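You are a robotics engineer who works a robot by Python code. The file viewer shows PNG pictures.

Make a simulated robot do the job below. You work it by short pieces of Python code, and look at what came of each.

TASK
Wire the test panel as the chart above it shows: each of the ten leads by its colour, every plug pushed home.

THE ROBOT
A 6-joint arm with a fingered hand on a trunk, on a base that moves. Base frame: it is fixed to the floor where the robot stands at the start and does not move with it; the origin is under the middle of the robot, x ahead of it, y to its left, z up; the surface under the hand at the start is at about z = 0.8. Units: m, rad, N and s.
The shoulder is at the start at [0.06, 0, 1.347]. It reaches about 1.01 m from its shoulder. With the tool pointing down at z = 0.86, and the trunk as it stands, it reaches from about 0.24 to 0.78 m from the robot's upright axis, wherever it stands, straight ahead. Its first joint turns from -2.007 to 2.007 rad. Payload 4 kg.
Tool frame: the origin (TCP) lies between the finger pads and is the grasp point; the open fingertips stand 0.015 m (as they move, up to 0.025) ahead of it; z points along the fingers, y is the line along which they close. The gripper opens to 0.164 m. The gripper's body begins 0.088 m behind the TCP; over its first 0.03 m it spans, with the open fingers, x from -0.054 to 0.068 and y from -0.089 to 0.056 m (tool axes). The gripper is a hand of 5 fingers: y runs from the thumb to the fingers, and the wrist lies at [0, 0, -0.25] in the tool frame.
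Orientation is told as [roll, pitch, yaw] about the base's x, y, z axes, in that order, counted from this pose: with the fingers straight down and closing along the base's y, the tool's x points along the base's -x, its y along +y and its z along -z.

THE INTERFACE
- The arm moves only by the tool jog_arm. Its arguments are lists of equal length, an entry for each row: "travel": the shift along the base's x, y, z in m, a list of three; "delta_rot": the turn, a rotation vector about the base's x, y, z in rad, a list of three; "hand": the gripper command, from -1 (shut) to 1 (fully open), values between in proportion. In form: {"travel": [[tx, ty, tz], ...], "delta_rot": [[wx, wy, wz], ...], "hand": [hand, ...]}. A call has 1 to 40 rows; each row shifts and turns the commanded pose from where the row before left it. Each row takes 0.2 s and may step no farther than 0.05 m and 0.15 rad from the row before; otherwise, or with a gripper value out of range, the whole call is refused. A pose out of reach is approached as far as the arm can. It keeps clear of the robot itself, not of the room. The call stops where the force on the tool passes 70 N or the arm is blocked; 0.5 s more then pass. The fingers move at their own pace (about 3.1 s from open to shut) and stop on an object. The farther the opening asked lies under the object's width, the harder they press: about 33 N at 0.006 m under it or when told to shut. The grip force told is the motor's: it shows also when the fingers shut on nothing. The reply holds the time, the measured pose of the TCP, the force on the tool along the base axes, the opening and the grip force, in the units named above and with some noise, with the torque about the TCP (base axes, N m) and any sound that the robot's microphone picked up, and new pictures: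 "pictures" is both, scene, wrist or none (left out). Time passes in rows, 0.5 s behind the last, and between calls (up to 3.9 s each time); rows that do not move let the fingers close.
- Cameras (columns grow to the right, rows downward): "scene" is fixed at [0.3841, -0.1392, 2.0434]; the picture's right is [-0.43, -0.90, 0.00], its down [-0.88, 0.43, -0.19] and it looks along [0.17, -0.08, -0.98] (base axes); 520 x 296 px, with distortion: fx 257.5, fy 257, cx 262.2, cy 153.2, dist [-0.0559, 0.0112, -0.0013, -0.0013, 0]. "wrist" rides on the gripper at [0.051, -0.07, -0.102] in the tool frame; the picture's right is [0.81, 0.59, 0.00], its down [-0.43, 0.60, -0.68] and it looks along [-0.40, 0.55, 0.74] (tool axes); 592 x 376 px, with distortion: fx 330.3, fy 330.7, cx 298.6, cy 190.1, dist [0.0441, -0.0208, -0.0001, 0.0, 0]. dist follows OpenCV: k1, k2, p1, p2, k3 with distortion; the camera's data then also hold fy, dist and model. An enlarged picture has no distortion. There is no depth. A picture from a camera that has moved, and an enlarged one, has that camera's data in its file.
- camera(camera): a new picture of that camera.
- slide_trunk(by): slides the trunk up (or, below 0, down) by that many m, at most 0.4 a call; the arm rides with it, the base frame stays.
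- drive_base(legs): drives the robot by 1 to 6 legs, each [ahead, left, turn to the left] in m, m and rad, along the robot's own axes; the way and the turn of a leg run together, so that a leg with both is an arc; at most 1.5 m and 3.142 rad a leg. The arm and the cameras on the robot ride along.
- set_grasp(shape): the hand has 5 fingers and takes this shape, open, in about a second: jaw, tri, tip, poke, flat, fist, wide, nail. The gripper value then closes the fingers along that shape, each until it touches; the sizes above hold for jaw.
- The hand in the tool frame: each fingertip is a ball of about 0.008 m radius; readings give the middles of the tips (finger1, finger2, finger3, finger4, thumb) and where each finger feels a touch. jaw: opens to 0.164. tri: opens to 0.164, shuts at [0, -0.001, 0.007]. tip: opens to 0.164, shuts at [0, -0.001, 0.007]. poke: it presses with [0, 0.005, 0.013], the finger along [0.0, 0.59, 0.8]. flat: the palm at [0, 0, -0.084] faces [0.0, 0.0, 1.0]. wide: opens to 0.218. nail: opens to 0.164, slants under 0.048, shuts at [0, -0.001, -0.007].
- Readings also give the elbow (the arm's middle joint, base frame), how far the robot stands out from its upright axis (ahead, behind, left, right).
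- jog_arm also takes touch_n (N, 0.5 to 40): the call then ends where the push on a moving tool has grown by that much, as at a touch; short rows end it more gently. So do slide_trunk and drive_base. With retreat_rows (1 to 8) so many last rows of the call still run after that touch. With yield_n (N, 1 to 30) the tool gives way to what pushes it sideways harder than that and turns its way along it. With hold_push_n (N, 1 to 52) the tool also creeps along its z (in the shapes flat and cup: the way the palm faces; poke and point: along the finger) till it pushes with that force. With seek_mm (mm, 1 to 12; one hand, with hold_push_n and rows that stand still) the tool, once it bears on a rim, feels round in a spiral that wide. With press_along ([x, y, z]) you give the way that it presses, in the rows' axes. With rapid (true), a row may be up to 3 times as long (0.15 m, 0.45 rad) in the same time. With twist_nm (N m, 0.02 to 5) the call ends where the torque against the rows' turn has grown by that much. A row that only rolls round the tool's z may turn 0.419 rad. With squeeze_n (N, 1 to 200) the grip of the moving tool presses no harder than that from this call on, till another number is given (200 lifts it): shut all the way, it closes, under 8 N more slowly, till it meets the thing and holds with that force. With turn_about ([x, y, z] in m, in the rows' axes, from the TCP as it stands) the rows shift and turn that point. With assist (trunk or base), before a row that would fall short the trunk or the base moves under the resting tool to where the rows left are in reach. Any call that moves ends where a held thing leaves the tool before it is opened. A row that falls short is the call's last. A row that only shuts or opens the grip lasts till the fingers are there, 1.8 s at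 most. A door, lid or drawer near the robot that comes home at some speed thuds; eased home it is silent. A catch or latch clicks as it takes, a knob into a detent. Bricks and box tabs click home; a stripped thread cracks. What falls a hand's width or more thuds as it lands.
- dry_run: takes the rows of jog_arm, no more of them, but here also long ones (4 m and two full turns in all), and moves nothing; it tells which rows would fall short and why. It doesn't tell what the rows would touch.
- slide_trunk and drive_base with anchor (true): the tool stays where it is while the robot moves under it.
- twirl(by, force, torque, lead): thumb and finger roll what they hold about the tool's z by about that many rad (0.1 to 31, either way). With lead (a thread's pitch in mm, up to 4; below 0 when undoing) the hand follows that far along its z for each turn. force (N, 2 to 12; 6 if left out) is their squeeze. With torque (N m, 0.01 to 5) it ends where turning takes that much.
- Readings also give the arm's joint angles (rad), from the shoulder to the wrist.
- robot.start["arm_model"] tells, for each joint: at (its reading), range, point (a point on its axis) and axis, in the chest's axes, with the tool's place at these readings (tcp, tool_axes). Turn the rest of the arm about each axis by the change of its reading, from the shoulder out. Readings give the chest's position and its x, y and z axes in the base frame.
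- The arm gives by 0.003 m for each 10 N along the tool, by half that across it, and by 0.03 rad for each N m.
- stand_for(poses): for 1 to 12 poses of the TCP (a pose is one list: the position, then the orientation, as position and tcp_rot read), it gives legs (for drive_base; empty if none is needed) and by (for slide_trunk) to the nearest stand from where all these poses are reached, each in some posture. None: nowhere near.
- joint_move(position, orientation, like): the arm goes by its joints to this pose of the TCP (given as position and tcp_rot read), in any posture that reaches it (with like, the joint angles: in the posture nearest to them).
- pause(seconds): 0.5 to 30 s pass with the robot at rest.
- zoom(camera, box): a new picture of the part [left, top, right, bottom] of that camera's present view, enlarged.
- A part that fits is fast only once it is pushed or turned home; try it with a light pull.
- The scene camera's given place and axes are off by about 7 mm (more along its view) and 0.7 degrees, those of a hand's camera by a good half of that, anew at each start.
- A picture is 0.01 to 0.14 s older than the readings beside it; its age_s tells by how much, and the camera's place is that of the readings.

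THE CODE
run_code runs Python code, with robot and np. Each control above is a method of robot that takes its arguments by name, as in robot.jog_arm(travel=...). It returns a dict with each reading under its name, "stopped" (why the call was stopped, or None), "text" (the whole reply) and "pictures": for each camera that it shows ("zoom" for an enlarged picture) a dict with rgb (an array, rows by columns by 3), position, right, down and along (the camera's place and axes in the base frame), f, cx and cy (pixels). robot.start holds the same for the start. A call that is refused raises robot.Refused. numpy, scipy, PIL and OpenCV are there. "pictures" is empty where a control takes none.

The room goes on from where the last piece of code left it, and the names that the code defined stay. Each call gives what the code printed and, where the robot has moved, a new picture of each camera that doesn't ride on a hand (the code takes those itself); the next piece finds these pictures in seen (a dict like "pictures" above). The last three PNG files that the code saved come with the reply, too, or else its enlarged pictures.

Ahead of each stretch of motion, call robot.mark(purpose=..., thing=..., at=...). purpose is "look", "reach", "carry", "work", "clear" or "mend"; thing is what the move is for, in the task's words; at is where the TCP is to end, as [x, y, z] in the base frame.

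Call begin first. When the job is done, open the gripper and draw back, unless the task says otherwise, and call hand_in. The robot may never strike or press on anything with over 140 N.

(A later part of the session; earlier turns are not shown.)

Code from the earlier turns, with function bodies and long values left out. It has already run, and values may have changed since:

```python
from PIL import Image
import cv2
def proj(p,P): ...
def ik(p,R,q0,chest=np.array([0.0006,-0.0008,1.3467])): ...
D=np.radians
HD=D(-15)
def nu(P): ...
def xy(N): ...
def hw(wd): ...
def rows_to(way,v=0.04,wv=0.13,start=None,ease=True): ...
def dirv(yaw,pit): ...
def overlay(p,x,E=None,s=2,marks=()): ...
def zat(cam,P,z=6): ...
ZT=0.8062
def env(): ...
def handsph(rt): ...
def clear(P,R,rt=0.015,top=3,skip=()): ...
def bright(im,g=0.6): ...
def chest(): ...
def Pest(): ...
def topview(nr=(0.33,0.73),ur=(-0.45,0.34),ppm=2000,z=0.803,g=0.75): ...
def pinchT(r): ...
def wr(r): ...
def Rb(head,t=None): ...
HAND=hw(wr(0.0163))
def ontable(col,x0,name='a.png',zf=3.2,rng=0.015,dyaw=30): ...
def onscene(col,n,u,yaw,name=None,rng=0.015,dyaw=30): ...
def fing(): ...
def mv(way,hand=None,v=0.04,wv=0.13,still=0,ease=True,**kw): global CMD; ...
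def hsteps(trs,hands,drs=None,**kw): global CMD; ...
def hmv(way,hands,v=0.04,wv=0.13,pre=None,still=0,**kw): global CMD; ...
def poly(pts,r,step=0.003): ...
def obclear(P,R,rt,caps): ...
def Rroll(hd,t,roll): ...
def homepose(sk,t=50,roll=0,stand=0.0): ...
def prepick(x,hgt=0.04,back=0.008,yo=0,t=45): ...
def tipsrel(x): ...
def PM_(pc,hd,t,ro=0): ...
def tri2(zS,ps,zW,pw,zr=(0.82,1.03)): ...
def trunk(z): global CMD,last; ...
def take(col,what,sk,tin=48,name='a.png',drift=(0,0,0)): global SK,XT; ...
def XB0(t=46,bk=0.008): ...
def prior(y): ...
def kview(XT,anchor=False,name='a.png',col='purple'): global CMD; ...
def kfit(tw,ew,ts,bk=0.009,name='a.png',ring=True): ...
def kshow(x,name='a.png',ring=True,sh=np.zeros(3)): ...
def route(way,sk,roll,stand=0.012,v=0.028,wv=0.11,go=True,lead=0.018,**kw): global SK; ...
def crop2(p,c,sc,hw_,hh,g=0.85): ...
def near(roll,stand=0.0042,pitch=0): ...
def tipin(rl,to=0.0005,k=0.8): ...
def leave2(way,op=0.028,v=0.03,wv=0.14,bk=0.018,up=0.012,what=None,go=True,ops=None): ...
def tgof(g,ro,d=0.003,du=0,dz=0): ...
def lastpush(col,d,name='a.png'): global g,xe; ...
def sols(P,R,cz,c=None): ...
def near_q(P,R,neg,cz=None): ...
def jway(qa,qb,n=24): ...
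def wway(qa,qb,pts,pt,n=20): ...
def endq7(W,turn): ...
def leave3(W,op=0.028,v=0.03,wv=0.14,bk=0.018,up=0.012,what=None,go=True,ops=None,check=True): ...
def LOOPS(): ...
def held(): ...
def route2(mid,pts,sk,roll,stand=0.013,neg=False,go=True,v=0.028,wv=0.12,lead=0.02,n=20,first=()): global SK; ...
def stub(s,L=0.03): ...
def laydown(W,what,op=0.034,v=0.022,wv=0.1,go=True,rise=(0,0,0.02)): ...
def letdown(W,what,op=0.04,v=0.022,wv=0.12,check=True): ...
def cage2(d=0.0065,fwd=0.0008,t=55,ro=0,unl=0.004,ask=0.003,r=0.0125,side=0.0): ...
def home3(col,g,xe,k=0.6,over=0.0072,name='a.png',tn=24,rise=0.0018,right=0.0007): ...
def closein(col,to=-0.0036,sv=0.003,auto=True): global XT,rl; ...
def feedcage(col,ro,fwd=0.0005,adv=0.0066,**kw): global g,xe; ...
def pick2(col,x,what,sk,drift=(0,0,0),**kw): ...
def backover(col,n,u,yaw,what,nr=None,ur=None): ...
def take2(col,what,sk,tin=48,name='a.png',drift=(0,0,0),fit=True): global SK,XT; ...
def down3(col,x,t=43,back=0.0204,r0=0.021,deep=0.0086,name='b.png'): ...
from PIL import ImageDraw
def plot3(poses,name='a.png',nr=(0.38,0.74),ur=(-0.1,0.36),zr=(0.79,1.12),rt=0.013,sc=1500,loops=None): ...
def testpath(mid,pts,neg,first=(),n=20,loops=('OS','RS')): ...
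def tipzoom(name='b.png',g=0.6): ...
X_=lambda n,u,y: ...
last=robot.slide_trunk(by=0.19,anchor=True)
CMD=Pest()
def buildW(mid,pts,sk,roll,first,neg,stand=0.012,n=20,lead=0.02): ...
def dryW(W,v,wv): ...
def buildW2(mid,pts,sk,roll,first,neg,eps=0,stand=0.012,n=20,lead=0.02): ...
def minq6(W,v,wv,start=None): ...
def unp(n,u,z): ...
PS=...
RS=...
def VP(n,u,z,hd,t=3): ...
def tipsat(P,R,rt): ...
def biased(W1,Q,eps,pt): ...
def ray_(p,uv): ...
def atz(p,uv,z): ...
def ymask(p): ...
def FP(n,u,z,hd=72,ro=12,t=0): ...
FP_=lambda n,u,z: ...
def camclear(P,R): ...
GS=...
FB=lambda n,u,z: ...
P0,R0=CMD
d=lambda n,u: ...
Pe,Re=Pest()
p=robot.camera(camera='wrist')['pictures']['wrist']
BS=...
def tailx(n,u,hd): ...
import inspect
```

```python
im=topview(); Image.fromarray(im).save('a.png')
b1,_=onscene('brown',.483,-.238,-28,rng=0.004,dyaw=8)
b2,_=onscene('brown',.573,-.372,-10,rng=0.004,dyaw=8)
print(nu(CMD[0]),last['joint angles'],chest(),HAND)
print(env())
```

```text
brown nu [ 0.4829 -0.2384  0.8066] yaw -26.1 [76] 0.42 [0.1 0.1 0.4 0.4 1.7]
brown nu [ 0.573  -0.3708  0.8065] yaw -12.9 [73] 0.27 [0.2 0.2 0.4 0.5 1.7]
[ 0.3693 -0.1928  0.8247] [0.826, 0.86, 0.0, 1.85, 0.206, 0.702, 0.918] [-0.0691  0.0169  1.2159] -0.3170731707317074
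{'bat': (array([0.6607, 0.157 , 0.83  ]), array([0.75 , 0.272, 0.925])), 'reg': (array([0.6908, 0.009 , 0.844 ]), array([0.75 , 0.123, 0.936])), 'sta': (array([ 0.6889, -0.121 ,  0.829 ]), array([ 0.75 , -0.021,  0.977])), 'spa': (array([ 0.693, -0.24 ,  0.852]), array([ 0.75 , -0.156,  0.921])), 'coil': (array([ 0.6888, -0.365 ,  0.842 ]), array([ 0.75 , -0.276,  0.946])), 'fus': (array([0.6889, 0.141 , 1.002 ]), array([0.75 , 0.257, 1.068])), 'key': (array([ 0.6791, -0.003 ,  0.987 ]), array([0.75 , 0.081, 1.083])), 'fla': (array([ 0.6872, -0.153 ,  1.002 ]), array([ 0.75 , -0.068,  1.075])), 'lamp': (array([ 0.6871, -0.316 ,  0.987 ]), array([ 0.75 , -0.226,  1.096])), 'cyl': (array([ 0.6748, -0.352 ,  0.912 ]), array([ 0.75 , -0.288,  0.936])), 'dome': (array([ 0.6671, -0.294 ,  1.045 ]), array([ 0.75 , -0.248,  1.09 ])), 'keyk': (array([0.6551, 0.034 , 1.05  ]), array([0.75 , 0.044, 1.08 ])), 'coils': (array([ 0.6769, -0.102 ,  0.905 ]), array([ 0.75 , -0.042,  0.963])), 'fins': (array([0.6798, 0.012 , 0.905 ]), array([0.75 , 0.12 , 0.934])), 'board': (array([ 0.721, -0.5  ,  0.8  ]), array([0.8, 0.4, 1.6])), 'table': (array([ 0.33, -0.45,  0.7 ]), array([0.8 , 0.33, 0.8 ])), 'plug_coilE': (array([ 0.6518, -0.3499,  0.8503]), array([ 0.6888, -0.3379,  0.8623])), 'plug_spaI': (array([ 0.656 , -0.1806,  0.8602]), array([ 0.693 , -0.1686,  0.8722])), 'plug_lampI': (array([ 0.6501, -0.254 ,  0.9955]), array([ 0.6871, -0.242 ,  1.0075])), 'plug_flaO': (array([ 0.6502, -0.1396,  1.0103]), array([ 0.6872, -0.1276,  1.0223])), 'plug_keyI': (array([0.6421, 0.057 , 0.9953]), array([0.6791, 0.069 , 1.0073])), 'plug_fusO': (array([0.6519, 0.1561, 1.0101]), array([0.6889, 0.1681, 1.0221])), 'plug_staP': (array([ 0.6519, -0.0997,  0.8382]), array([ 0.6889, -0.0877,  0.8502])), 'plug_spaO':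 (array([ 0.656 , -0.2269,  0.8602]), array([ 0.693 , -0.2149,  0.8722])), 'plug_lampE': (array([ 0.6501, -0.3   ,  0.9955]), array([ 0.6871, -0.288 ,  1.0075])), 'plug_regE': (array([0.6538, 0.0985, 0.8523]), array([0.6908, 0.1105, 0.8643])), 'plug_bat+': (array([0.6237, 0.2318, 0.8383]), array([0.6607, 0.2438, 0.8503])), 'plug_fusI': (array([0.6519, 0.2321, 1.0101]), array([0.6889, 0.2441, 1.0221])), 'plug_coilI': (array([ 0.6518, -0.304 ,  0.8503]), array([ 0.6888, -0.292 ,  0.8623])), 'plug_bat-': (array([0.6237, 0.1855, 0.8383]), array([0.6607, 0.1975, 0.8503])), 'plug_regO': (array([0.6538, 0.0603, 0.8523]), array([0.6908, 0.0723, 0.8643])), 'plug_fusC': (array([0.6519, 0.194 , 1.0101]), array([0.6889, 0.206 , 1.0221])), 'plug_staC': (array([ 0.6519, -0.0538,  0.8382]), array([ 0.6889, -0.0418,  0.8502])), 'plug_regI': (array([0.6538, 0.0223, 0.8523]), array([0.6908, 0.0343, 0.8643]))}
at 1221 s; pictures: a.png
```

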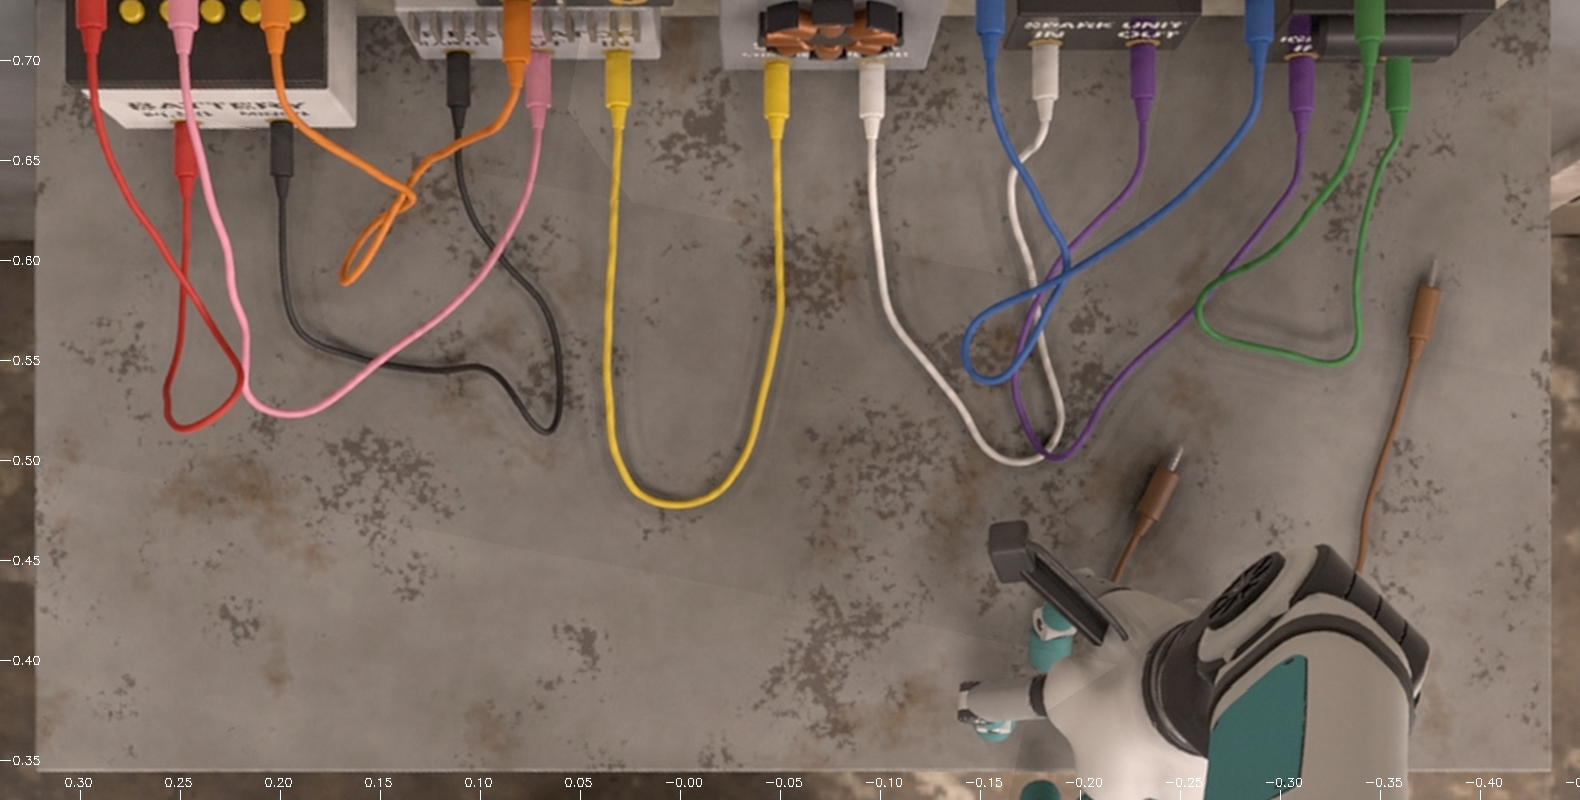

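```python
for k,S in LOOPS().items():
    X_l=np.array([nu(p) for p,r in S]); print(k,len(X_l),'len',round(np.linalg.norm(np.diff(X_l,axis=0),axis=1).sum(),3),'r',S[0][1]); 
    if k in('PS','RS','BS','GS'): print(np.round(X_l[np.linspace(0,len(X_l)-1,11).astype(int)],3).tolist())
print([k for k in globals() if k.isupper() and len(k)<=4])
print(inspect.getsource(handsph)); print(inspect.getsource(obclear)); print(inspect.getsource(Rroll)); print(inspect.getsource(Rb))
```

```text
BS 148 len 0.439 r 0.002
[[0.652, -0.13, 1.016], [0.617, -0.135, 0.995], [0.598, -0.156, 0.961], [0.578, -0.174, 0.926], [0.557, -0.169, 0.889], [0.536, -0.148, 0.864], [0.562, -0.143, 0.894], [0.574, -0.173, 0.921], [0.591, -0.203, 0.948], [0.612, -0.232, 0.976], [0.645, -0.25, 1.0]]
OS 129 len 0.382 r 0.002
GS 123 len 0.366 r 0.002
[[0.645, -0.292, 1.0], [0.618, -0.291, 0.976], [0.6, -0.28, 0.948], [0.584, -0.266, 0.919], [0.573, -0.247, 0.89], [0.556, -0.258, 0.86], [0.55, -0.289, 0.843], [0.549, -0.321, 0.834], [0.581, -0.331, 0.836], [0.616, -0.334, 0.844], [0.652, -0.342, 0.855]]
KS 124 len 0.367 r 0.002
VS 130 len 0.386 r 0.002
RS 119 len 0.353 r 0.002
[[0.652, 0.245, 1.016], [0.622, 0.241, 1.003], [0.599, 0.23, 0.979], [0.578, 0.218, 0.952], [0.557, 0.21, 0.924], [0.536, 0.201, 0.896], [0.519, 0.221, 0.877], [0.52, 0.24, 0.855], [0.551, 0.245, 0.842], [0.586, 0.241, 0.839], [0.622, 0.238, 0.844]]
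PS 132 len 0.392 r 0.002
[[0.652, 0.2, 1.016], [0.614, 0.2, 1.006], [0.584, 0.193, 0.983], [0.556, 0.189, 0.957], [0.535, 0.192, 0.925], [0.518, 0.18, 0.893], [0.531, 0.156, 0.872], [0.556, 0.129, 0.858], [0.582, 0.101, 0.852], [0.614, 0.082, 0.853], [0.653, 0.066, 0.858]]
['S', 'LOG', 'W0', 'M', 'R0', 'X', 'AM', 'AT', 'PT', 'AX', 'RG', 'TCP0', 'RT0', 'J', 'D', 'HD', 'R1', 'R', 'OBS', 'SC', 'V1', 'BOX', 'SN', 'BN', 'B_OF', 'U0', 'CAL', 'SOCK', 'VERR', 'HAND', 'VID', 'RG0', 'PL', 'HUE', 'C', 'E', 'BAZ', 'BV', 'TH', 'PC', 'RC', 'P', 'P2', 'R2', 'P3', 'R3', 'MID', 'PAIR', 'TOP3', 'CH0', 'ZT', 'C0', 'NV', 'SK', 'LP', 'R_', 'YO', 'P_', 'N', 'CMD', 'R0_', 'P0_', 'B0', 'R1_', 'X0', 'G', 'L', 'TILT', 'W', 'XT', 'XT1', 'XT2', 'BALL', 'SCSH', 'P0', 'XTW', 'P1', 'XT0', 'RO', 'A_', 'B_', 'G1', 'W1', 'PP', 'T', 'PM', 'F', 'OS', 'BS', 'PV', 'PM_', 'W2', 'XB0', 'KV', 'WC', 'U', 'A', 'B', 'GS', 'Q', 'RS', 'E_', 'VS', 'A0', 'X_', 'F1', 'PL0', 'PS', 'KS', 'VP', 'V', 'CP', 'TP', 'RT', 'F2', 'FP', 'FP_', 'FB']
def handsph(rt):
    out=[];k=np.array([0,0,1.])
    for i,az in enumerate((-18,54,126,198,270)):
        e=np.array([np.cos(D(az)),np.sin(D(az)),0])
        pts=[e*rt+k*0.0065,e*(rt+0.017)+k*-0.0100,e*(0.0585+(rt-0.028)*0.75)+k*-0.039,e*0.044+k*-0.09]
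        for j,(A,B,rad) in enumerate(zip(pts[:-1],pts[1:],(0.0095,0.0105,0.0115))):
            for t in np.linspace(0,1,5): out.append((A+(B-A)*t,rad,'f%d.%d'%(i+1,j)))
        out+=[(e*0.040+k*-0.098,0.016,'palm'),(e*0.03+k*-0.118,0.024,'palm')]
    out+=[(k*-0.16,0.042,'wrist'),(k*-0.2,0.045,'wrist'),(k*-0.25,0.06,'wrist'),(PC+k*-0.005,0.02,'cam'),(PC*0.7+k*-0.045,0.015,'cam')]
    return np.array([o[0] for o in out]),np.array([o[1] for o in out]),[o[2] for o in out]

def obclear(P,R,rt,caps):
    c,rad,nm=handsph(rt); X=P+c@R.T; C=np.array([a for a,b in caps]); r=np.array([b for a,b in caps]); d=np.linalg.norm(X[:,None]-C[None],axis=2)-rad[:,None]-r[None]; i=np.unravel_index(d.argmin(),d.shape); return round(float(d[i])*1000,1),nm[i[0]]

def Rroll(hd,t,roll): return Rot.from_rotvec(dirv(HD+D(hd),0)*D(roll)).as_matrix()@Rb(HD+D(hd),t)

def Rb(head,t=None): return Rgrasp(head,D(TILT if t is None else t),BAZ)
at 1221 s; pictures: none, as the robot has not moved
```

```python
import time
class Rod:
    """nodes in the table frame; first 3 and last 3 segments are the plugs (pin..tail)"""
    def __init__(s,Xn,Lg=0.075,mp=0.5,mu=0.8,Lc=0.39):
        s.x=Xn.copy(); n=len(Xn); s.n=n; s.l=np.r_[[0.015]*3,[Lc/(n-7)]*(n-7),[0.015]*3]
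        s.w=np.r_[s.l/2,0]+np.r_[0,s.l/2]; s.w[:4]=s.w[-4:]=0.008; s.w[[1,2,-2,-3]]+=mp*np.array([.7,.3,.7,.3])
        s.z0=np.full(n,0.8018); s.z0[:4]=s.z0[-4:]=0.8065; s.mu=mu; s.N=s.w*(s.x[:,2]<s.z0+0.001)
        B_=np.zeros((n-2,n))
        for i in range(n-2):
            a,b=s.l[i],s.l[i+1]; k=Lg**3/((a+b)/2)*(200 if i<2 or i>n-5 else 1); B_[i,i:i+3]=np.array([1/a,-1/a-1/b,1/b])*np.sqrt(k)
        s.Kb=np.kron(B_.T@B_,np.eye(3))
    def step(s,fix_,it=25):
        x0=s.x.copy(); x=s.x.copy(); n=s.n; ks=2e4; kc=3e3
        for i,p in fix_.items(): x[i]=p
        fr=np.ones((n,3),bool); fr[list(fix_)]=False; fr=fr.ravel()
        for _ in range(it):
            H=s.Kb.copy(); g=(s.Kb@x.ravel()).reshape(n,3); g[:,2]+=s.w; e=np.diff(x,axis=0); Ln=np.linalg.norm(e,axis=1); t=e/Ln[:,None]; T_=ks*(Ln-s.l)
            g[1:]+=T_[:,None]*t; g[:-1]-=T_[:,None]*t
            for i in range(n-1):
                tt=np.outer(t[i],t[i]); K=ks*tt+max(T_[i],0)/Ln[i]*(np.eye(3)-tt); a=slice(3*i,3*i+3); b=slice(3*i+3,3*i+6); H[a,a]+=K; H[b,b]+=K; H[a,b]-=K; H[b,a]-=K
            pen=np.minimum(x[:,2]-s.z0,0)*(x[:,0]>0.345); g[:,2]+=kc*pen; dd=np.zeros((n,3)); dd[:,2]=kc*(pen<0)
            s.N=0.5*s.N+0.5*np.minimum(-kc*pen,s.w*3+0.05)
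            dx=x-x0; dx[:,2]=0; wf=s.mu*s.N/np.sqrt((dx**2).sum(1)+2e-5**2); g+=wf[:,None]*dx; dd[:,:2]+=wf[:,None]
            H[np.diag_indices(3*n)]+=dd.ravel()+0.3
            d=np.zeros(3*n); d[fr]=-np.linalg.solve(H[np.ix_(fr,fr)],g.ravel()[fr]); d=d.reshape(n,3); m=np.abs(d).max(); x+=d*min(1,0.003/m)
            if m<2e-6: break
        s.x=x
def resamp(Xp,n):
    Xp=np.array(Xp,float); L_=np.r_[0,np.cumsum(np.linalg.norm(np.diff(Xp,axis=0),axis=1))]; ss=np.linspace(0,L_[-1],n); return np.stack([np.interp(ss,L_,Xp[:,k]) for k in range(3)],1),L_[-1]
def plugnodes(tail,hd,pitch=0): a=np.array([np.cos(D(hd))*np.cos(D(pitch)),np.sin(D(hd))*np.cos(D(pitch)),np.sin(D(pitch))]); return np.array([np.array(tail)+a*0.015*k for k in (3,2,1,0)])
for nm_,S_ in (('PS',PS),('RS',RS),('GS',GS)):
    Xc,Lc=resamp([nu(p) for p,r in S_],27); Xn=np.vstack([plugnodes(Xc[0],0)[:3],Xc,plugnodes(Xc[-1],0)[:3][::-1]])
    out=[]
    for Lg in (0.05,0.065,0.08,0.1,0.13,0.17):
        r_=Rod(Xn,Lg=Lg,Lc=Lc); fx={i:Xn[i] for i in (0,1,2,3,29,30,31,32)}
        for k in range(4): r_.step(fx,60)
        out.append((Lg,round(float(np.sqrt(((r_.x-Xn)[:,[0,2]]**2).sum(1).mean()))*1000,1)))
    print(nm_,Lc,out)
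```

```text
PS 0.3922980885160342 [(0.05, 53.8), (0.065, 48.0), (0.08, 29.8), (0.1, 8.8), (0.13, 10.8), (0.17, 19.1)]
RS 0.35281928736844986 [(0.05, 40.1), (0.065, 10.7), (0.08, 15.5), (0.1, 23.4), (0.13, 28.6), (0.17, 31.0)]
GS 0.36556537675615275 [(0.05, 18.2), (0.065, 15.6), (0.08, 18.9), (0.1, 32.0), (0.13, 40.8), (0.17, 44.9)]
at 1221 s; pictures: none, as the robot has not moved
```

```python
br=[(.463,-.228),(.425,-.211),(.39,-.206),(.366,-.225),(.357,-.26),(.366,-.30),(.395,-.326),(.44,-.34),(.50,-.353),(.551,-.366)]
Xc,Lc=resamp([p+(0.8019,) for p in br],27); print(Lc); Xc[0,2]=Xc[-1,2]=0.8065
X_b=np.vstack([plugnodes(Xc[0],-26)[:3],Xc,plugnodes(Xc[-1],-12)[:3][::-1]])
def carrysim(r_,end,way,ds=0.008,rec=None):
    """end 0: b1, 1: b2; way: (tail n,u,z,heading)"""
    idx=[0,1,2,3] if end==0 else [32,31,30,29]; a=r_.x[idx[0]]-r_.x[idx[3]]; c=np.r_[r_.x[idx[3]],np.degrees(np.arctan2(a[1],a[0]))]
    for w in way:
        w=np.array(w,float); m=int(np.ceil(max(np.linalg.norm(w[:3]-c[:3])/ds,abs(w[3]-c[3])/6)))
        for s_ in np.linspace(0,1,m+1)[1:]:
            p=c+(w-c)*s_; r_.step(dict(zip(idx,plugnodes(p[:3],p[3]))),14)
        c=w
        if rec is not None: rec.append(r_.x.copy())
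    r_.step(dict(zip(idx,plugnodes(c[:3],c[3]))),60)
def freeend(r_,end):
    i,j=(0,3) if end==0 else (32,29); a=r_.x[i]-r_.x[j]; return np.round(r_.x[j],3),round(np.degrees(np.arctan2(a[1],a[0])))
def drawrods(sets,name='a.png',sc=800):
    ims=[]
    for title,recs in sets:
        im=Image.new('RGB',(int(0.76*sc),int(0.44*sc)),'white'); d=ImageDraw.Draw(im); f=lambda p:((0.32-p[1])*sc,(0.72-p[0])*sc); d.line([f((.345,.32)),f((.345,-.44))],fill=(150,150,150))
        cols={'BS':(0,0,255),'OS':(255,140,0),'GS':(0,160,0),'KS':(0,0,0),'VS':(140,0,200),'RS':(255,0,0),'PS':(255,100,180)}
        for k,S in LOOPS().items(): d.line([f(nu(p)) for p,r in S],fill=cols.get(k,(0,0,0)))
        for i,x in enumerate(recs):
            g=int(210*(1-(i+1)/len(recs))); c=(150,70,20) if i==len(recs)-1 else (g+30,g+30,g+30); d.line([f(p) for p in x],fill=c,width=2 if i==len(recs)-1 else 1); d.line([f(x[0]),f(x[3])],fill=c,width=6); d.line([f(x[-1]),f(x[-4])],fill=c,width=6)
        d.text((5,5),title,fill=0); d.rectangle([0,0,im.size[0]-1,im.size[1]-1],outline=0); ims.append(np.array(im))
    while len(ims)%2: ims.append(np.full_like(ims[0],255))
    Image.fromarray(np.vstack([np.hstack(ims[i:i+2]) for i in range(0,len(ims),2)])).save(name)
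KEY=(0.641,0.0167,1.0013,0); FLA=(0.649,-0.0873,1.0163,0); t0=time.time(); sets=[]
for mp in (0.25,0.8):
    r_=Rod(X_b,0.09,mp,0.8,Lc); rec=[r_.x.copy()]; carrysim(r_,1,[(.53,-.365,.83,-10),(.46,-.34,.90,-10),(.43,-.2,.95,0),(.44,-.05,.98,0),(.54,.017,1.0,0),KEY],rec=rec); print('D',mp,freeend(r_,0)); sets.append(('D mp%.2f'%mp,rec))
    r_=Rod(X_b,0.09,mp,0.8,Lc); rec=[r_.x.copy()]; carrysim(r_,1,[(.53,-.365,.83,-10),(.46,-.34,.90,-10),(.43,-.2,.95,0),(.47,-.087,1.0,0),FLA],rec=rec); print('B',mp,freeend(r_,0)); sets.append(('B mp%.2f'%mp,rec))
    r_=Rod(X_b,0.09,mp,0.8,Lc); rec=[r_.x.copy()]; carrysim(r_,1,[(.53,-.365,.825,-12),(.45,-.35,.825,-30),(.39,-.32,.8065,-55)],rec=rec); print('A1',freeend(r_,0))
    for k in range(3): r_.step({},40)
    rec.append(r_.x.copy()); carrysim(r_,0,[(.44,-.2,.83,-20),(.43,-.05,.9,0),(.54,.017,1.0,0),KEY],rec=rec); print('A',mp,freeend(r_,1)); sets.append(('A mp%.2f'%mp,rec))
print(time.time()-t0); drawrods(sets)
```

```text
0.384832875622078
D 0.25 (array([ 0.481, -0.22 ,  0.806]), -97)
B 0.25 (array([ 0.479, -0.22 ,  0.806]), -91)
A1 (array([ 0.464, -0.226,  0.806]), -28)
A 0.25 (array([ 0.446, -0.223,  0.806]), -121)
D 0.8 (array([ 0.485, -0.217,  0.806]), -87)
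B 0.8 (array([ 0.474, -0.222,  0.806]), -75)
A1 (array([ 0.463, -0.228,  0.806]), -26)
A 0.8 (array([ 0.449, -0.237,  0.807]), -121)
9.51783275604248
at 1221 s; pictures: a.png
```

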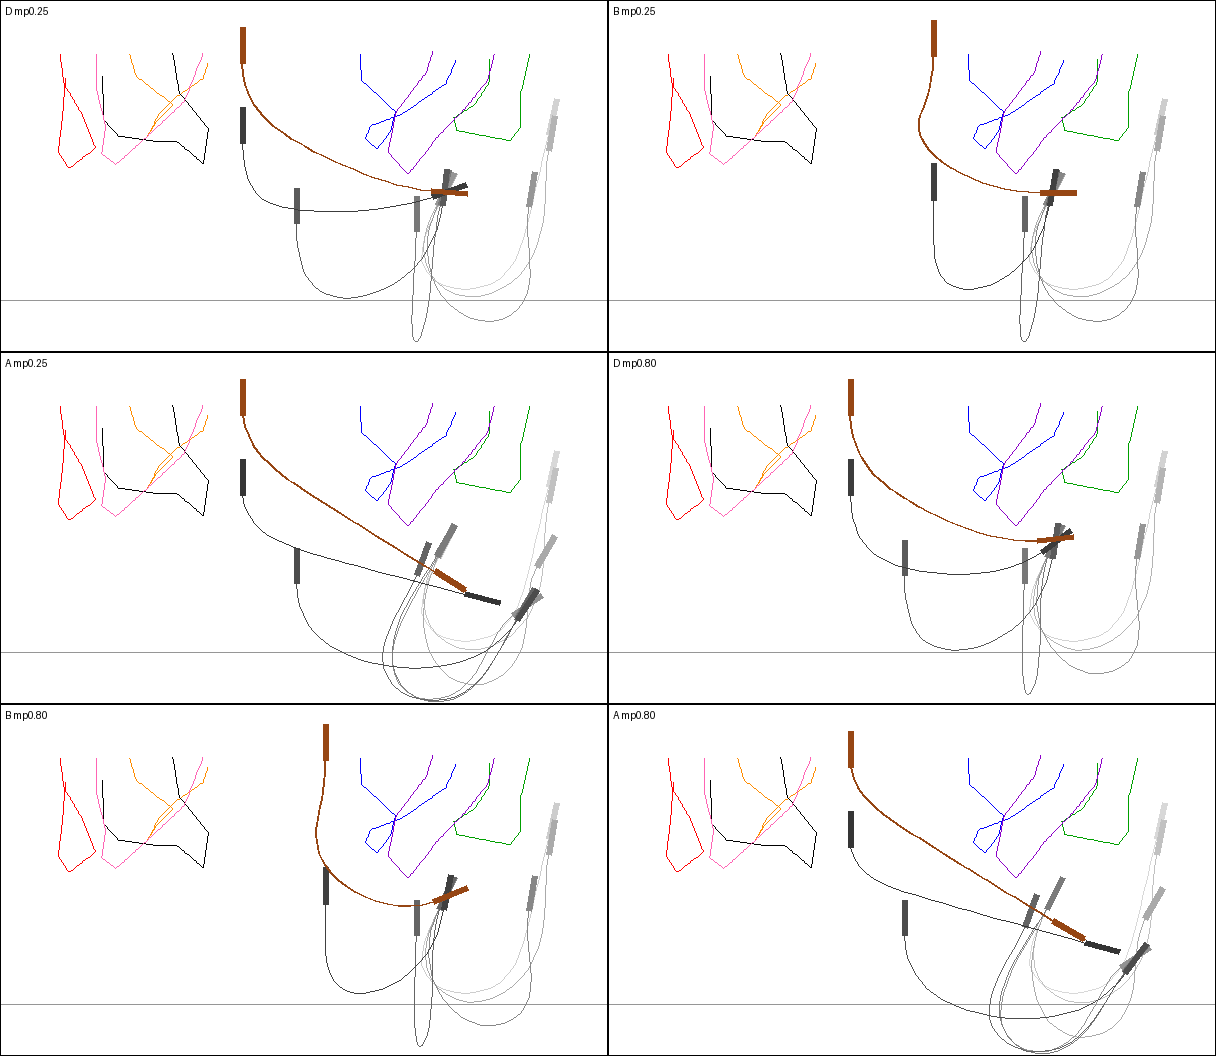

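```python
def pickroom(r_,end,yos=(0,),ros=(0,)):
    tl,hd=freeend(r_,end); x=tailx(tl[0],tl[1],hd); Xs=r_.x if end==0 else r_.x[::-1]; Xs,_=resamp(Xs[3:-3],120); S_=[(xy(p),0.002) for p in Xs[12:]]; out=[]
    for yo in yos:
      for ro in ros:
        R=Rroll(hd+yo,43,ro); pp=x[:3]-dirv(x[3],0)*0.02; pp[2]=0.8085; P=pp-R@pinchT(0.021)
        out.append((yo,ro,'blue',obclear(P,R,0.021,BS),'strand',obclear(P,R,0.021,S_),'grn',obclear(P,R,0.021,GS)[0],'q',np.round(near_q(P,R,True)[4:],2).tolist(),np.round(near_q(P,R,False)[4:],2).tolist()))
    print(tl,hd); [print('    ',o) for o in out]
sets=[]
for nm_,way in (('D0',[]),('D.15',[(.39,.15,.92,10)]),('D.22',[(.39,.22,.92,10)]),('D.28',[(.39,.28,.92,10)])):
    r_=Rod(X_b,0.09,0.5,0.8,Lc); rec=[r_.x.copy()]; carrysim(r_,1,[(.53,-.365,.83,-10),(.46,-.34,.90,-10),(.42,-.2,.93,0),(.40,-.05,.93,0)]+way+[(.45,.03,.98,0),(.54,.017,1.0,0),KEY],rec=rec); print(nm_,end=' '); pickroom(r_,0); sets.append((nm_,rec))
for nm_,lay,way in (('A0',(.39,-.32,.8065,-55),[]),('A.12',(.39,-.32,.8065,-55),[(.39,.12,.9,10)]),('A.2',(.39,-.32,.8065,-55),[(.39,.2,.9,10)]),('A0f',(.375,-.27,.8065,-80),[])):
    r_=Rod(X_b,0.09,0.5,0.8,Lc); rec=[r_.x.copy()]; carrysim(r_,1,[(.53,-.365,.825,-12),(.45,-.35,.825,-30),lay],rec=rec)
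    for k in range(3): r_.step({},40)
    rec.append(r_.x.copy()); carrysim(r_,0,[(.44,-.2,.83,-20),(.41,-.05,.9,0)]+way+[(.45,.03,.98,0),(.54,.017,1.0,0),KEY],rec=rec); print(nm_,end=' '); pickroom(r_,1); sets.append((nm_,rec))
drawrods(sets,sc=700)
```

```text
D0 [ 0.485 -0.217  0.806] -90
     (0, 0, 'blue', (10.1, 'f4.2'), 'strand', (12.2, 'f4.1'), 'grn', 30.5, 'q', [1.83, -0.77, 1.34], [-1.31, 0.77, -1.8])
D.15 [ 0.47  -0.185  0.806] -87
     (0, 0, 'blue', (12.2, 'f5.2'), 'strand', (12.2, 'f4.1'), 'grn', 66.1, 'q', [1.77, -0.76, 1.42], [-1.37, 0.76, -1.72])
D.22 [ 0.447 -0.12   0.806] -81
     (0, 0, 'blue', (43.3, 'f5.2'), 'strand', (11.6, 'f4.1'), 'grn', 133.0, 'q', [1.71, -0.75, 1.55], [-1.43, 0.75, -1.59])
D.28 [ 0.432 -0.063  0.806] -82
     (0, 0, 'blue', (93.2, 'f5.1'), 'strand', (11.2, 'f4.1'), 'grn', 185.8, 'q', [1.84, -0.79, 1.58], [-1.3, 0.79, -1.56])
A0 [ 0.443 -0.227  0.806] -122
     (0, 0, 'blue', (18.2, 'palm'), 'strand', (14.5, 'f4.1'), 'grn', 53.6, 'q', [2.29, -1.01, 1.35], [-0.85, 1.01, -1.8])
A.12 [ 0.426 -0.214  0.806] -127
     (0, 0, 'blue', (26.4, 'palm'), 'strand', (14.8, 'f4.1'), 'grn', 73.2, 'q', [2.35, -1.03, 1.39], [-0.79, 1.03, -1.75])
A.2 [ 0.396 -0.158  0.806] -119
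     (0, 0, 'blue', (75.6, 'f5.2'), 'strand', (12.0, 'f4.1'), 'grn', 122.1, 'q', [2.27, -0.94, 1.5], [-0.87, 0.94, -1.64])
A0f [ 0.43  -0.218  0.806] -126
     (0, 0, 'blue', (24.3, 'palm'), 'strand', (15.1, 'f3.1'), 'grn', 68.4, 'q', [2.34, -1.03, 1.38], [-0.81, 1.03, -1.76])
at 1221 s; pictures: a.png
```

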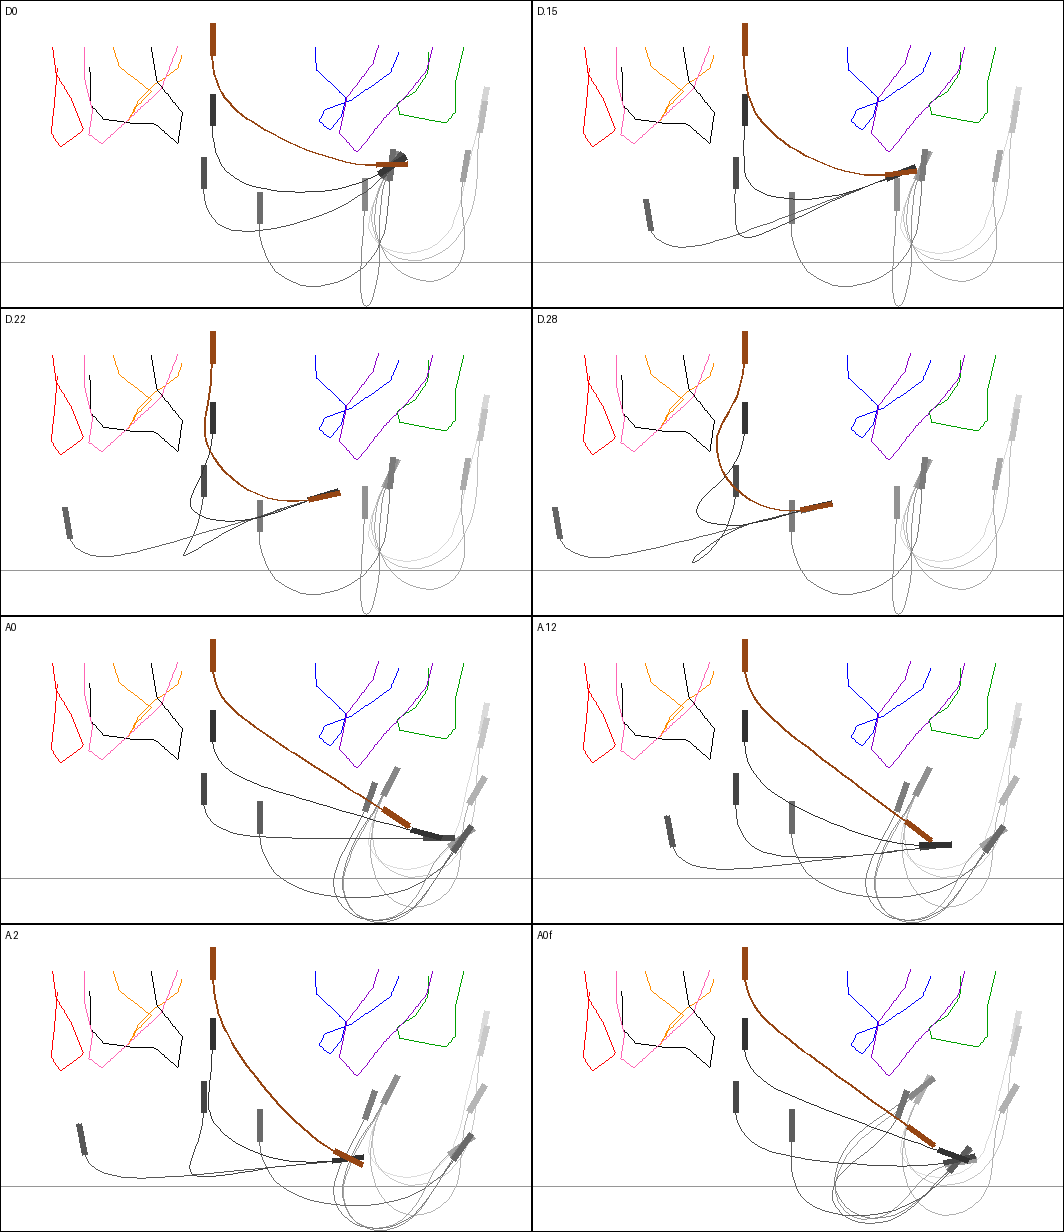

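```python
def showq(name,P,R,cz=None):
    a_,b_=sols(P,R,chest()[2] if cz is None else cz); print('%-34s'%name,np.round(a_[[0,1,3]],2),'pos',np.round(a_[4:],2),'neg',np.round(b_[4:],2))
P,R=prepick(b2,0.0,0.0,0,43); showq('pick b2',P,R); print([(k,obclear(P,R,0.021,S)) for k,S in LOOPS().items() if k in('GS','BS')],clear(P,R,0.021,2,skip=('table',)))
for pc,hds in (((.47,-.34,.90),(-10,10,30)),((.43,-.2,.93),(-10,10,30)),((.41,-.05,.93),(-20,0,20,45)),((.40,.1,.93),(-20,0,20,45,70)),((.40,.22,.93),(-20,0,20,45,70)),((.46,.05,.98),(-20,0,20,45)),((.55,.017,1.0),(0,)),((.63,.017,1.0),(0,))):
    for hd in hds:
        for t in ((45,) if pc[0]<.5 else (45,55)): showq(str((pc,hd,t)),*PM_(pc,hd,t,0 if pc[0]<.5 else 10))
```

```text
pick b2                            [0.95 1.06 1.65] pos [ 2.22  0.4  -0.74] neg [-0.92 -0.4   2.4 ]
[('BS', (82.7, 'cam')), ('GS', (-6.6, 'f5.1'))] [(64.0, 'plug_coilE', 'f1.1'), (76.9, 'plug_coilI', 'f5.1')]
((0.47, -0.34, 0.9), -10, 45)      [1.04 0.72 2.01] pos [ 2.11  0.49 -0.74] neg [-1.03 -0.49  2.4 ]
((0.47, -0.34, 0.9), 10, 45)       [1.12 0.78 1.87] pos [ 1.54  0.66 -0.52] neg [-1.6  -0.66  2.62]
((0.47, -0.34, 0.9), 30, 45)       [1.15 0.87 1.68] pos [ 1.15  0.87 -0.44] neg [-1.99 -0.87  2.7 ]
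((0.43, -0.2, 0.93), -10, 45)      [0.83 0.48 2.4 ] pos [ 2.58  0.55 -1.06] neg [-0.56 -0.55  2.09]
((0.43, -0.2, 0.93), 10, 45)       [0.96 0.52 2.3 ] pos [ 1.93  0.62 -0.82] neg [-1.21 -0.62  2.32]
((0.43, -0.2, 0.93), 30, 45)       [1.02 0.59 2.15] pos [ 1.42  0.76 -0.67] neg [-1.72 -0.76  2.47]
((0.41, -0.05, 0.93), -20, 45)     [0.28 0.4  2.59] pos [-2.77  0.64 -1.33] neg [ 0.38 -0.64  1.81]
((0.41, -0.05, 0.93), 0, 45)       [0.49 0.4  2.6 ] pos [ 2.86  0.64 -1.2 ] neg [-0.28 -0.64  1.94]
((0.41, -0.05, 0.93), 20, 45)      [0.66 0.42 2.52] pos [ 2.21  0.66 -1.04] neg [-0.93 -0.66  2.11]
((0.41, -0.05, 0.93), 45, 45)      [0.77 0.5  2.35] pos [ 1.53  0.75 -0.83] neg [-1.61 -0.75  2.31]
((0.4, 0.1, 0.93), -20, 45)        [-0.24  0.43  2.52] pos [-2.12  0.67 -1.49] neg [ 1.02 -0.67  1.65]
((0.4, 0.1, 0.93), 0, 45)          [-0.08  0.39  2.61] pos [-2.76  0.65 -1.33] neg [ 0.39 -0.65  1.81]
((0.4, 0.1, 0.93), 20, 45)         [0.13 0.39 2.62] pos [ 2.87  0.65 -1.2 ] neg [-0.27 -0.65  1.94]
((0.4, 0.1, 0.93), 45, 45)         [0.34 0.43 2.51] pos [ 2.08  0.67 -1.01] neg [-1.07 -0.67  2.13]
((0.4, 0.1, 0.93), 70, 45)         [0.43 0.51 2.33] pos [ 1.43  0.78 -0.82] neg [-1.72 -0.78  2.32]
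((0.4, 0.22, 0.93), -20, 45)       [-0.53  0.51  2.31] pos [-1.67  0.7  -1.71] neg [ 1.47 -0.7   1.43]
((0.4, 0.22, 0.93), 0, 45)         [-0.43  0.46  2.44] pos [-2.25  0.61 -1.52] neg [ 0.89 -0.61  1.62]
((0.4, 0.22, 0.93), 20, 45)        [-0.27  0.43  2.51] pos [-2.92  0.59 -1.32] neg [ 0.22 -0.59  1.82]
((0.4, 0.22, 0.93), 45, 45)        [-0.05  0.44  2.48] pos [ 2.51  0.6  -1.07] neg [-0.63 -0.6   2.07]
((0.4, 0.22, 0.93), 70, 45)        [0.1  0.5  2.33] pos [ 1.75  0.68 -0.83] neg [-1.39 -0.68  2.31]
((0.46, 0.05, 0.98), -20, 45)      [-0.02  0.31  2.44] pos [-2.13  0.51 -1.74] neg [ 1.01 -0.51  1.41]
((0.46, 0.05, 0.98), 0, 45)        [0.14 0.27 2.5 ] pos [-2.94  0.42 -1.36] neg [ 0.2  -0.42  1.78]
((0.46, 0.05, 0.98), 20, 45)       [0.31 0.29 2.48] pos [ 2.45  0.46 -0.92] neg [-0.69 -0.46  2.22]
((0.46, 0.05, 0.98), 45, 45)       [0.47 0.36 2.34] pos [ 1.65  0.64 -0.62] neg [-1.49 -0.64  2.52]
((0.55, 0.017, 1.0), 0, 45)        [0.33 0.38 2.24] pos [ 2.52  0.31 -0.59] neg [-0.62 -0.31  2.55]
((0.55, 0.017, 1.0), 0, 55)        [0.32 0.41 2.33] pos [ 2.85  0.58 -0.9 ] neg [-0.3  -0.58  2.24]
((0.63, 0.017, 1.0), 0, 45)        [0.32 0.53 1.98] pos [ 2.28  0.23 -0.33] neg [-0.86 -0.23  2.81]
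((0.63, 0.017, 1.0), 0, 55)        [0.31 0.54 2.08] pos [ 2.8   0.46 -0.84] neg [-0.34 -0.46  2.3 ]
at 1221 s; pictures: none, as the robot has not moved
```

```python
for yo in (0,6,-6):
    print('yo',yo,[(h,obclear(*prepick(b2,h,0.0,D(yo),43),0.021,GS)) for h in (0,0.01,0.02,0.03,0.04)])
for t in (38,48): print('t',t,[(h,obclear(*prepick(b2,h,0.0,0,t),0.021,GS)) for h in (0,0.01,0.02,0.03)])
print('back',[(b,obclear(*prepick(b2,0.025,b,0,43),0.021,GS)) for b in (0,0.01,0.02,0.03,0.05)])
# green loop as it hangs now, against the model
zs=zat('scene',xy([.56,-.31,.84]),6); im=zs['rgb'].copy()
for p,r in GS[::2]: uv=proj(zs,p[None])[0]; cv2.circle(im,(int(uv[0]),int(uv[1])),1,(255,255,0),-1)
Image.fromarray(cv2.resize(bright(im,0.7),None,fx=2,fy=2)).save('b.png')
plot3([prepick(b2,0.0,0.0,0,43)],'a.png',nr=(0.38,0.74),ur=(-0.48,-0.18),zr=(0.79,1.1),rt=0.021)
```

```text
yo 0 [(0, (-6.6, 'f5.1')), (0.01, (1.4, 'f5.0')), (0.02, (8.4, 'f5.0')), (0.03, (10.3, 'f4.1')), (0.04, (14.7, 'f4.1'))]
yo 6 [(0, (-6.4, 'f5.1')), (0.01, (0.3, 'f5.0')), (0.02, (7.2, 'f5.0')), (0.03, (12.6, 'f4.0')), (0.04, (16.8, 'f4.0'))]
yo -6 [(0, (-6.1, 'f5.1')), (0.01, (2.2, 'f5.0')), (0.02, (6.9, 'f4.1')), (0.03, (7.6, 'f4.1')), (0.04, (12.5, 'f4.1'))]
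t 38 [(0, (-7.6, 'f5.1')), (0.01, (0.4, 'f5.0')), (0.02, (7.6, 'f5.0')), (0.03, (10.7, 'f4.1'))]
t 48 [(0, (-5.7, 'f5.1')), (0.01, (2.0, 'f5.0')), (0.02, (9.3, 'f5.0')), (0.03, (10.0, 'f4.1'))]
back [(0, (9.5, 'f4.1')), (0.01, (11.8, 'f5.0')), (0.02, (11.9, 'f5.0')), (0.03, (14.2, 'f5.0')), (0.05, (20.4, 'f5.0'))]
at 1221 s; pictures: b.png, a.png
```

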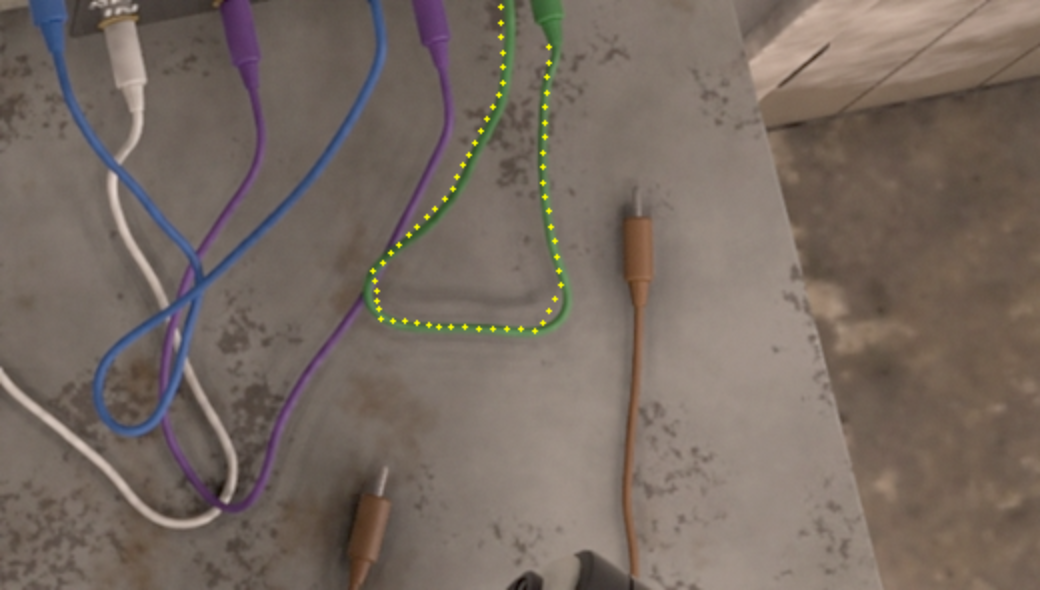

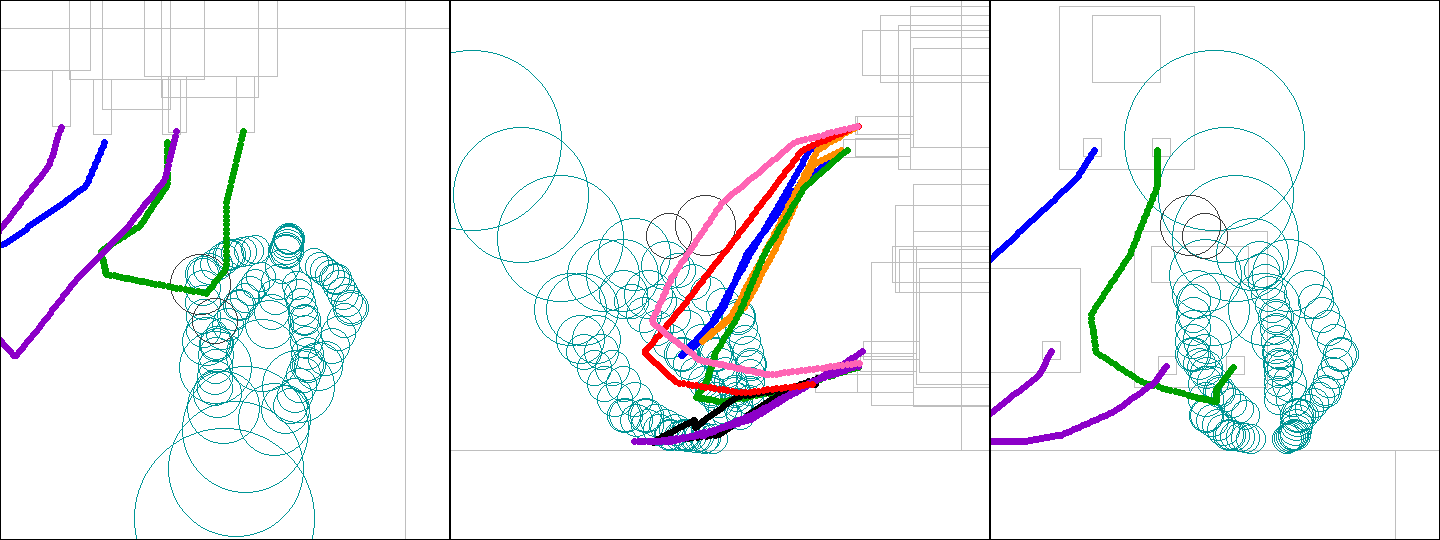

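```python
P1=CMD[0]+xy(np.array([0.004,-0.004,0.008])); P2=CMD[0]+xy(np.array([0.006,-0.008,0.028]))
qa,e=ik(P2,CMD[1],np.array(last['joint angles']),chest())
END=prepick(b2,0.024,0.004,0,43); qb=near_q(*END,True); print(np.round(qa,2),np.round(qb,2),nu(P2+CMD[1]@pinchT(0.0205)))
via=[(.42,-.27,.868),(.49,-.365,.862)]
W1,Q=wway(qa,qb,via,pinchT(0.0205),20)
for eps in (0,-0.012,0.012):
    W=[(P1,CMD[1]),(P2,CMD[1])]+(biased(W1,Q,eps,pinchT(0.0205)) if eps else W1)
    ps=rows_to(W,0.015,0.1,start=CMD)[2]
    print(eps,dryW(W,0.028,0.12)[:2],'clear',min(clear(P,R,0.03,1)[0] for P,R in ps[3:]),[(k,min(obclear(P,R,0.028,S) for P,R in ps)) for k,S in LOOPS().items() if k in('GS','BS')])
print(np.round(Q[::3],2))
```

```text
[0.83 0.82 0.   1.83 0.19 0.77 0.93] [ 0.96  0.99  0.    1.69 -0.96 -0.39  2.44] [ 0.3582 -0.2029  0.8475]
0 (14, 'every row is in reach') clear (16.9, 'table', 'f4.0') [('BS', (73.0, 'cam')), ('GS', (7.6, 'f5.0'))]
-0.012 (14, "would fall short: row 10 (row 10: the arm can't take that po") clear (16.9, 'table', 'f4.0') [('BS', (72.4, 'cam')), ('GS', (7.6, 'f5.0'))]
0.012 (14, 'would fall short: row 10, 11, 12, 13, 14 (row 10: the arm ca') clear (16.9, 'table', 'f3.0') [('BS', (73.5, 'cam')), ('GS', (7.6, 'f5.0'))]
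[[ 0.81  0.79  0.    1.85  0.13  0.71  1.01]
 [ 0.78  0.75  0.    1.88 -0.04  0.53  1.24]
 [ 0.78  0.72  0.    1.91 -0.21  0.36  1.46]
 [ 0.81  0.74  0.    1.9  -0.39  0.19  1.69]
 [ 0.87  0.78  0.    1.88 -0.56  0.01  1.91]
 [ 0.92  0.85  0.    1.83 -0.73 -0.16  2.14]
 [ 0.95  0.95  0.    1.73 -0.9  -0.34  2.37]]
at 1221 s; pictures: scene
```

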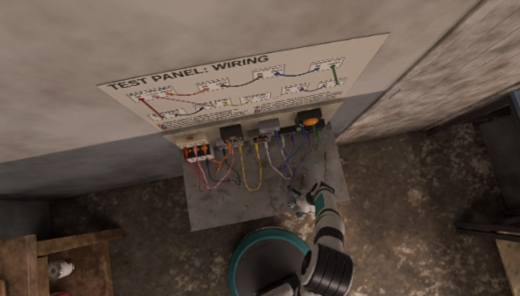

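```python
W=[(P1,CMD[1]),(P2,CMD[1])]+W1
print(wr(0.022))
robot.mark(purpose='reach',thing='brown lead, first plug',at=END[0].tolist())
hmv(W,[HAND]*3+[hw(wr(0.022))],v=0.028,wv=0.12,still=1)
x,_=ontable('brown',b2,'a.png',zf=2.4,rng=0.006,dyaw=10)
x_s,_=onscene('brown',.483,-.238,-26,rng=0.004,dyaw=8)
```

```text
0.027999999999999997
t 1224.0 nu [ 0.555  -0.3683  0.8457] err [-1.3 -1.2 -2. ] F [-0.3  0.2 -0.8] stop None [] q [0.958, 0.993, 0.0, 1.695, -0.955, -0.4, 2.433]
brown nu [ 0.5736 -0.3708  0.8066] d [0.5 0.  0. ] yaw -13.3 pitch -1.4 [32] 0.22 [0.1 0.2 0.4 0.7 1.6]
brown nu [ 0.4864 -0.234   0.8064] yaw 26.4 [70] 0.51 [0.2 0.1 0.4 0.6 1.7]
at 1224 s; pictures: scene, a.png
```

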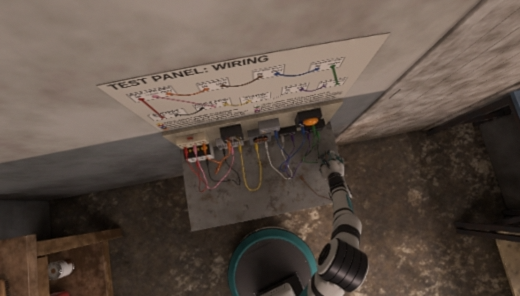

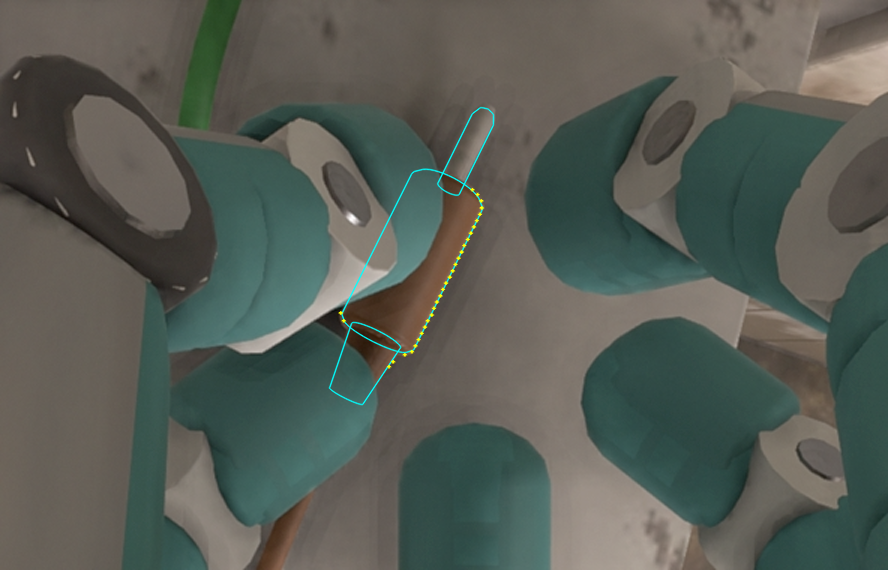

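```python
b2=x.copy(); im=topview(ur=(-0.45,0.05)); Image.fromarray(im).save('a.png')
b1,_=onscene('brown',.486,-.234,26,'b.png',rng=0.004,dyaw=10)
```

```text
brown nu [ 0.4904 -0.232   0.8066] yaw 27.2 [76] 0.27 [0.1 0.1 0.4 0.5 1.6]
at 1224 s; pictures: a.png, b.png
```

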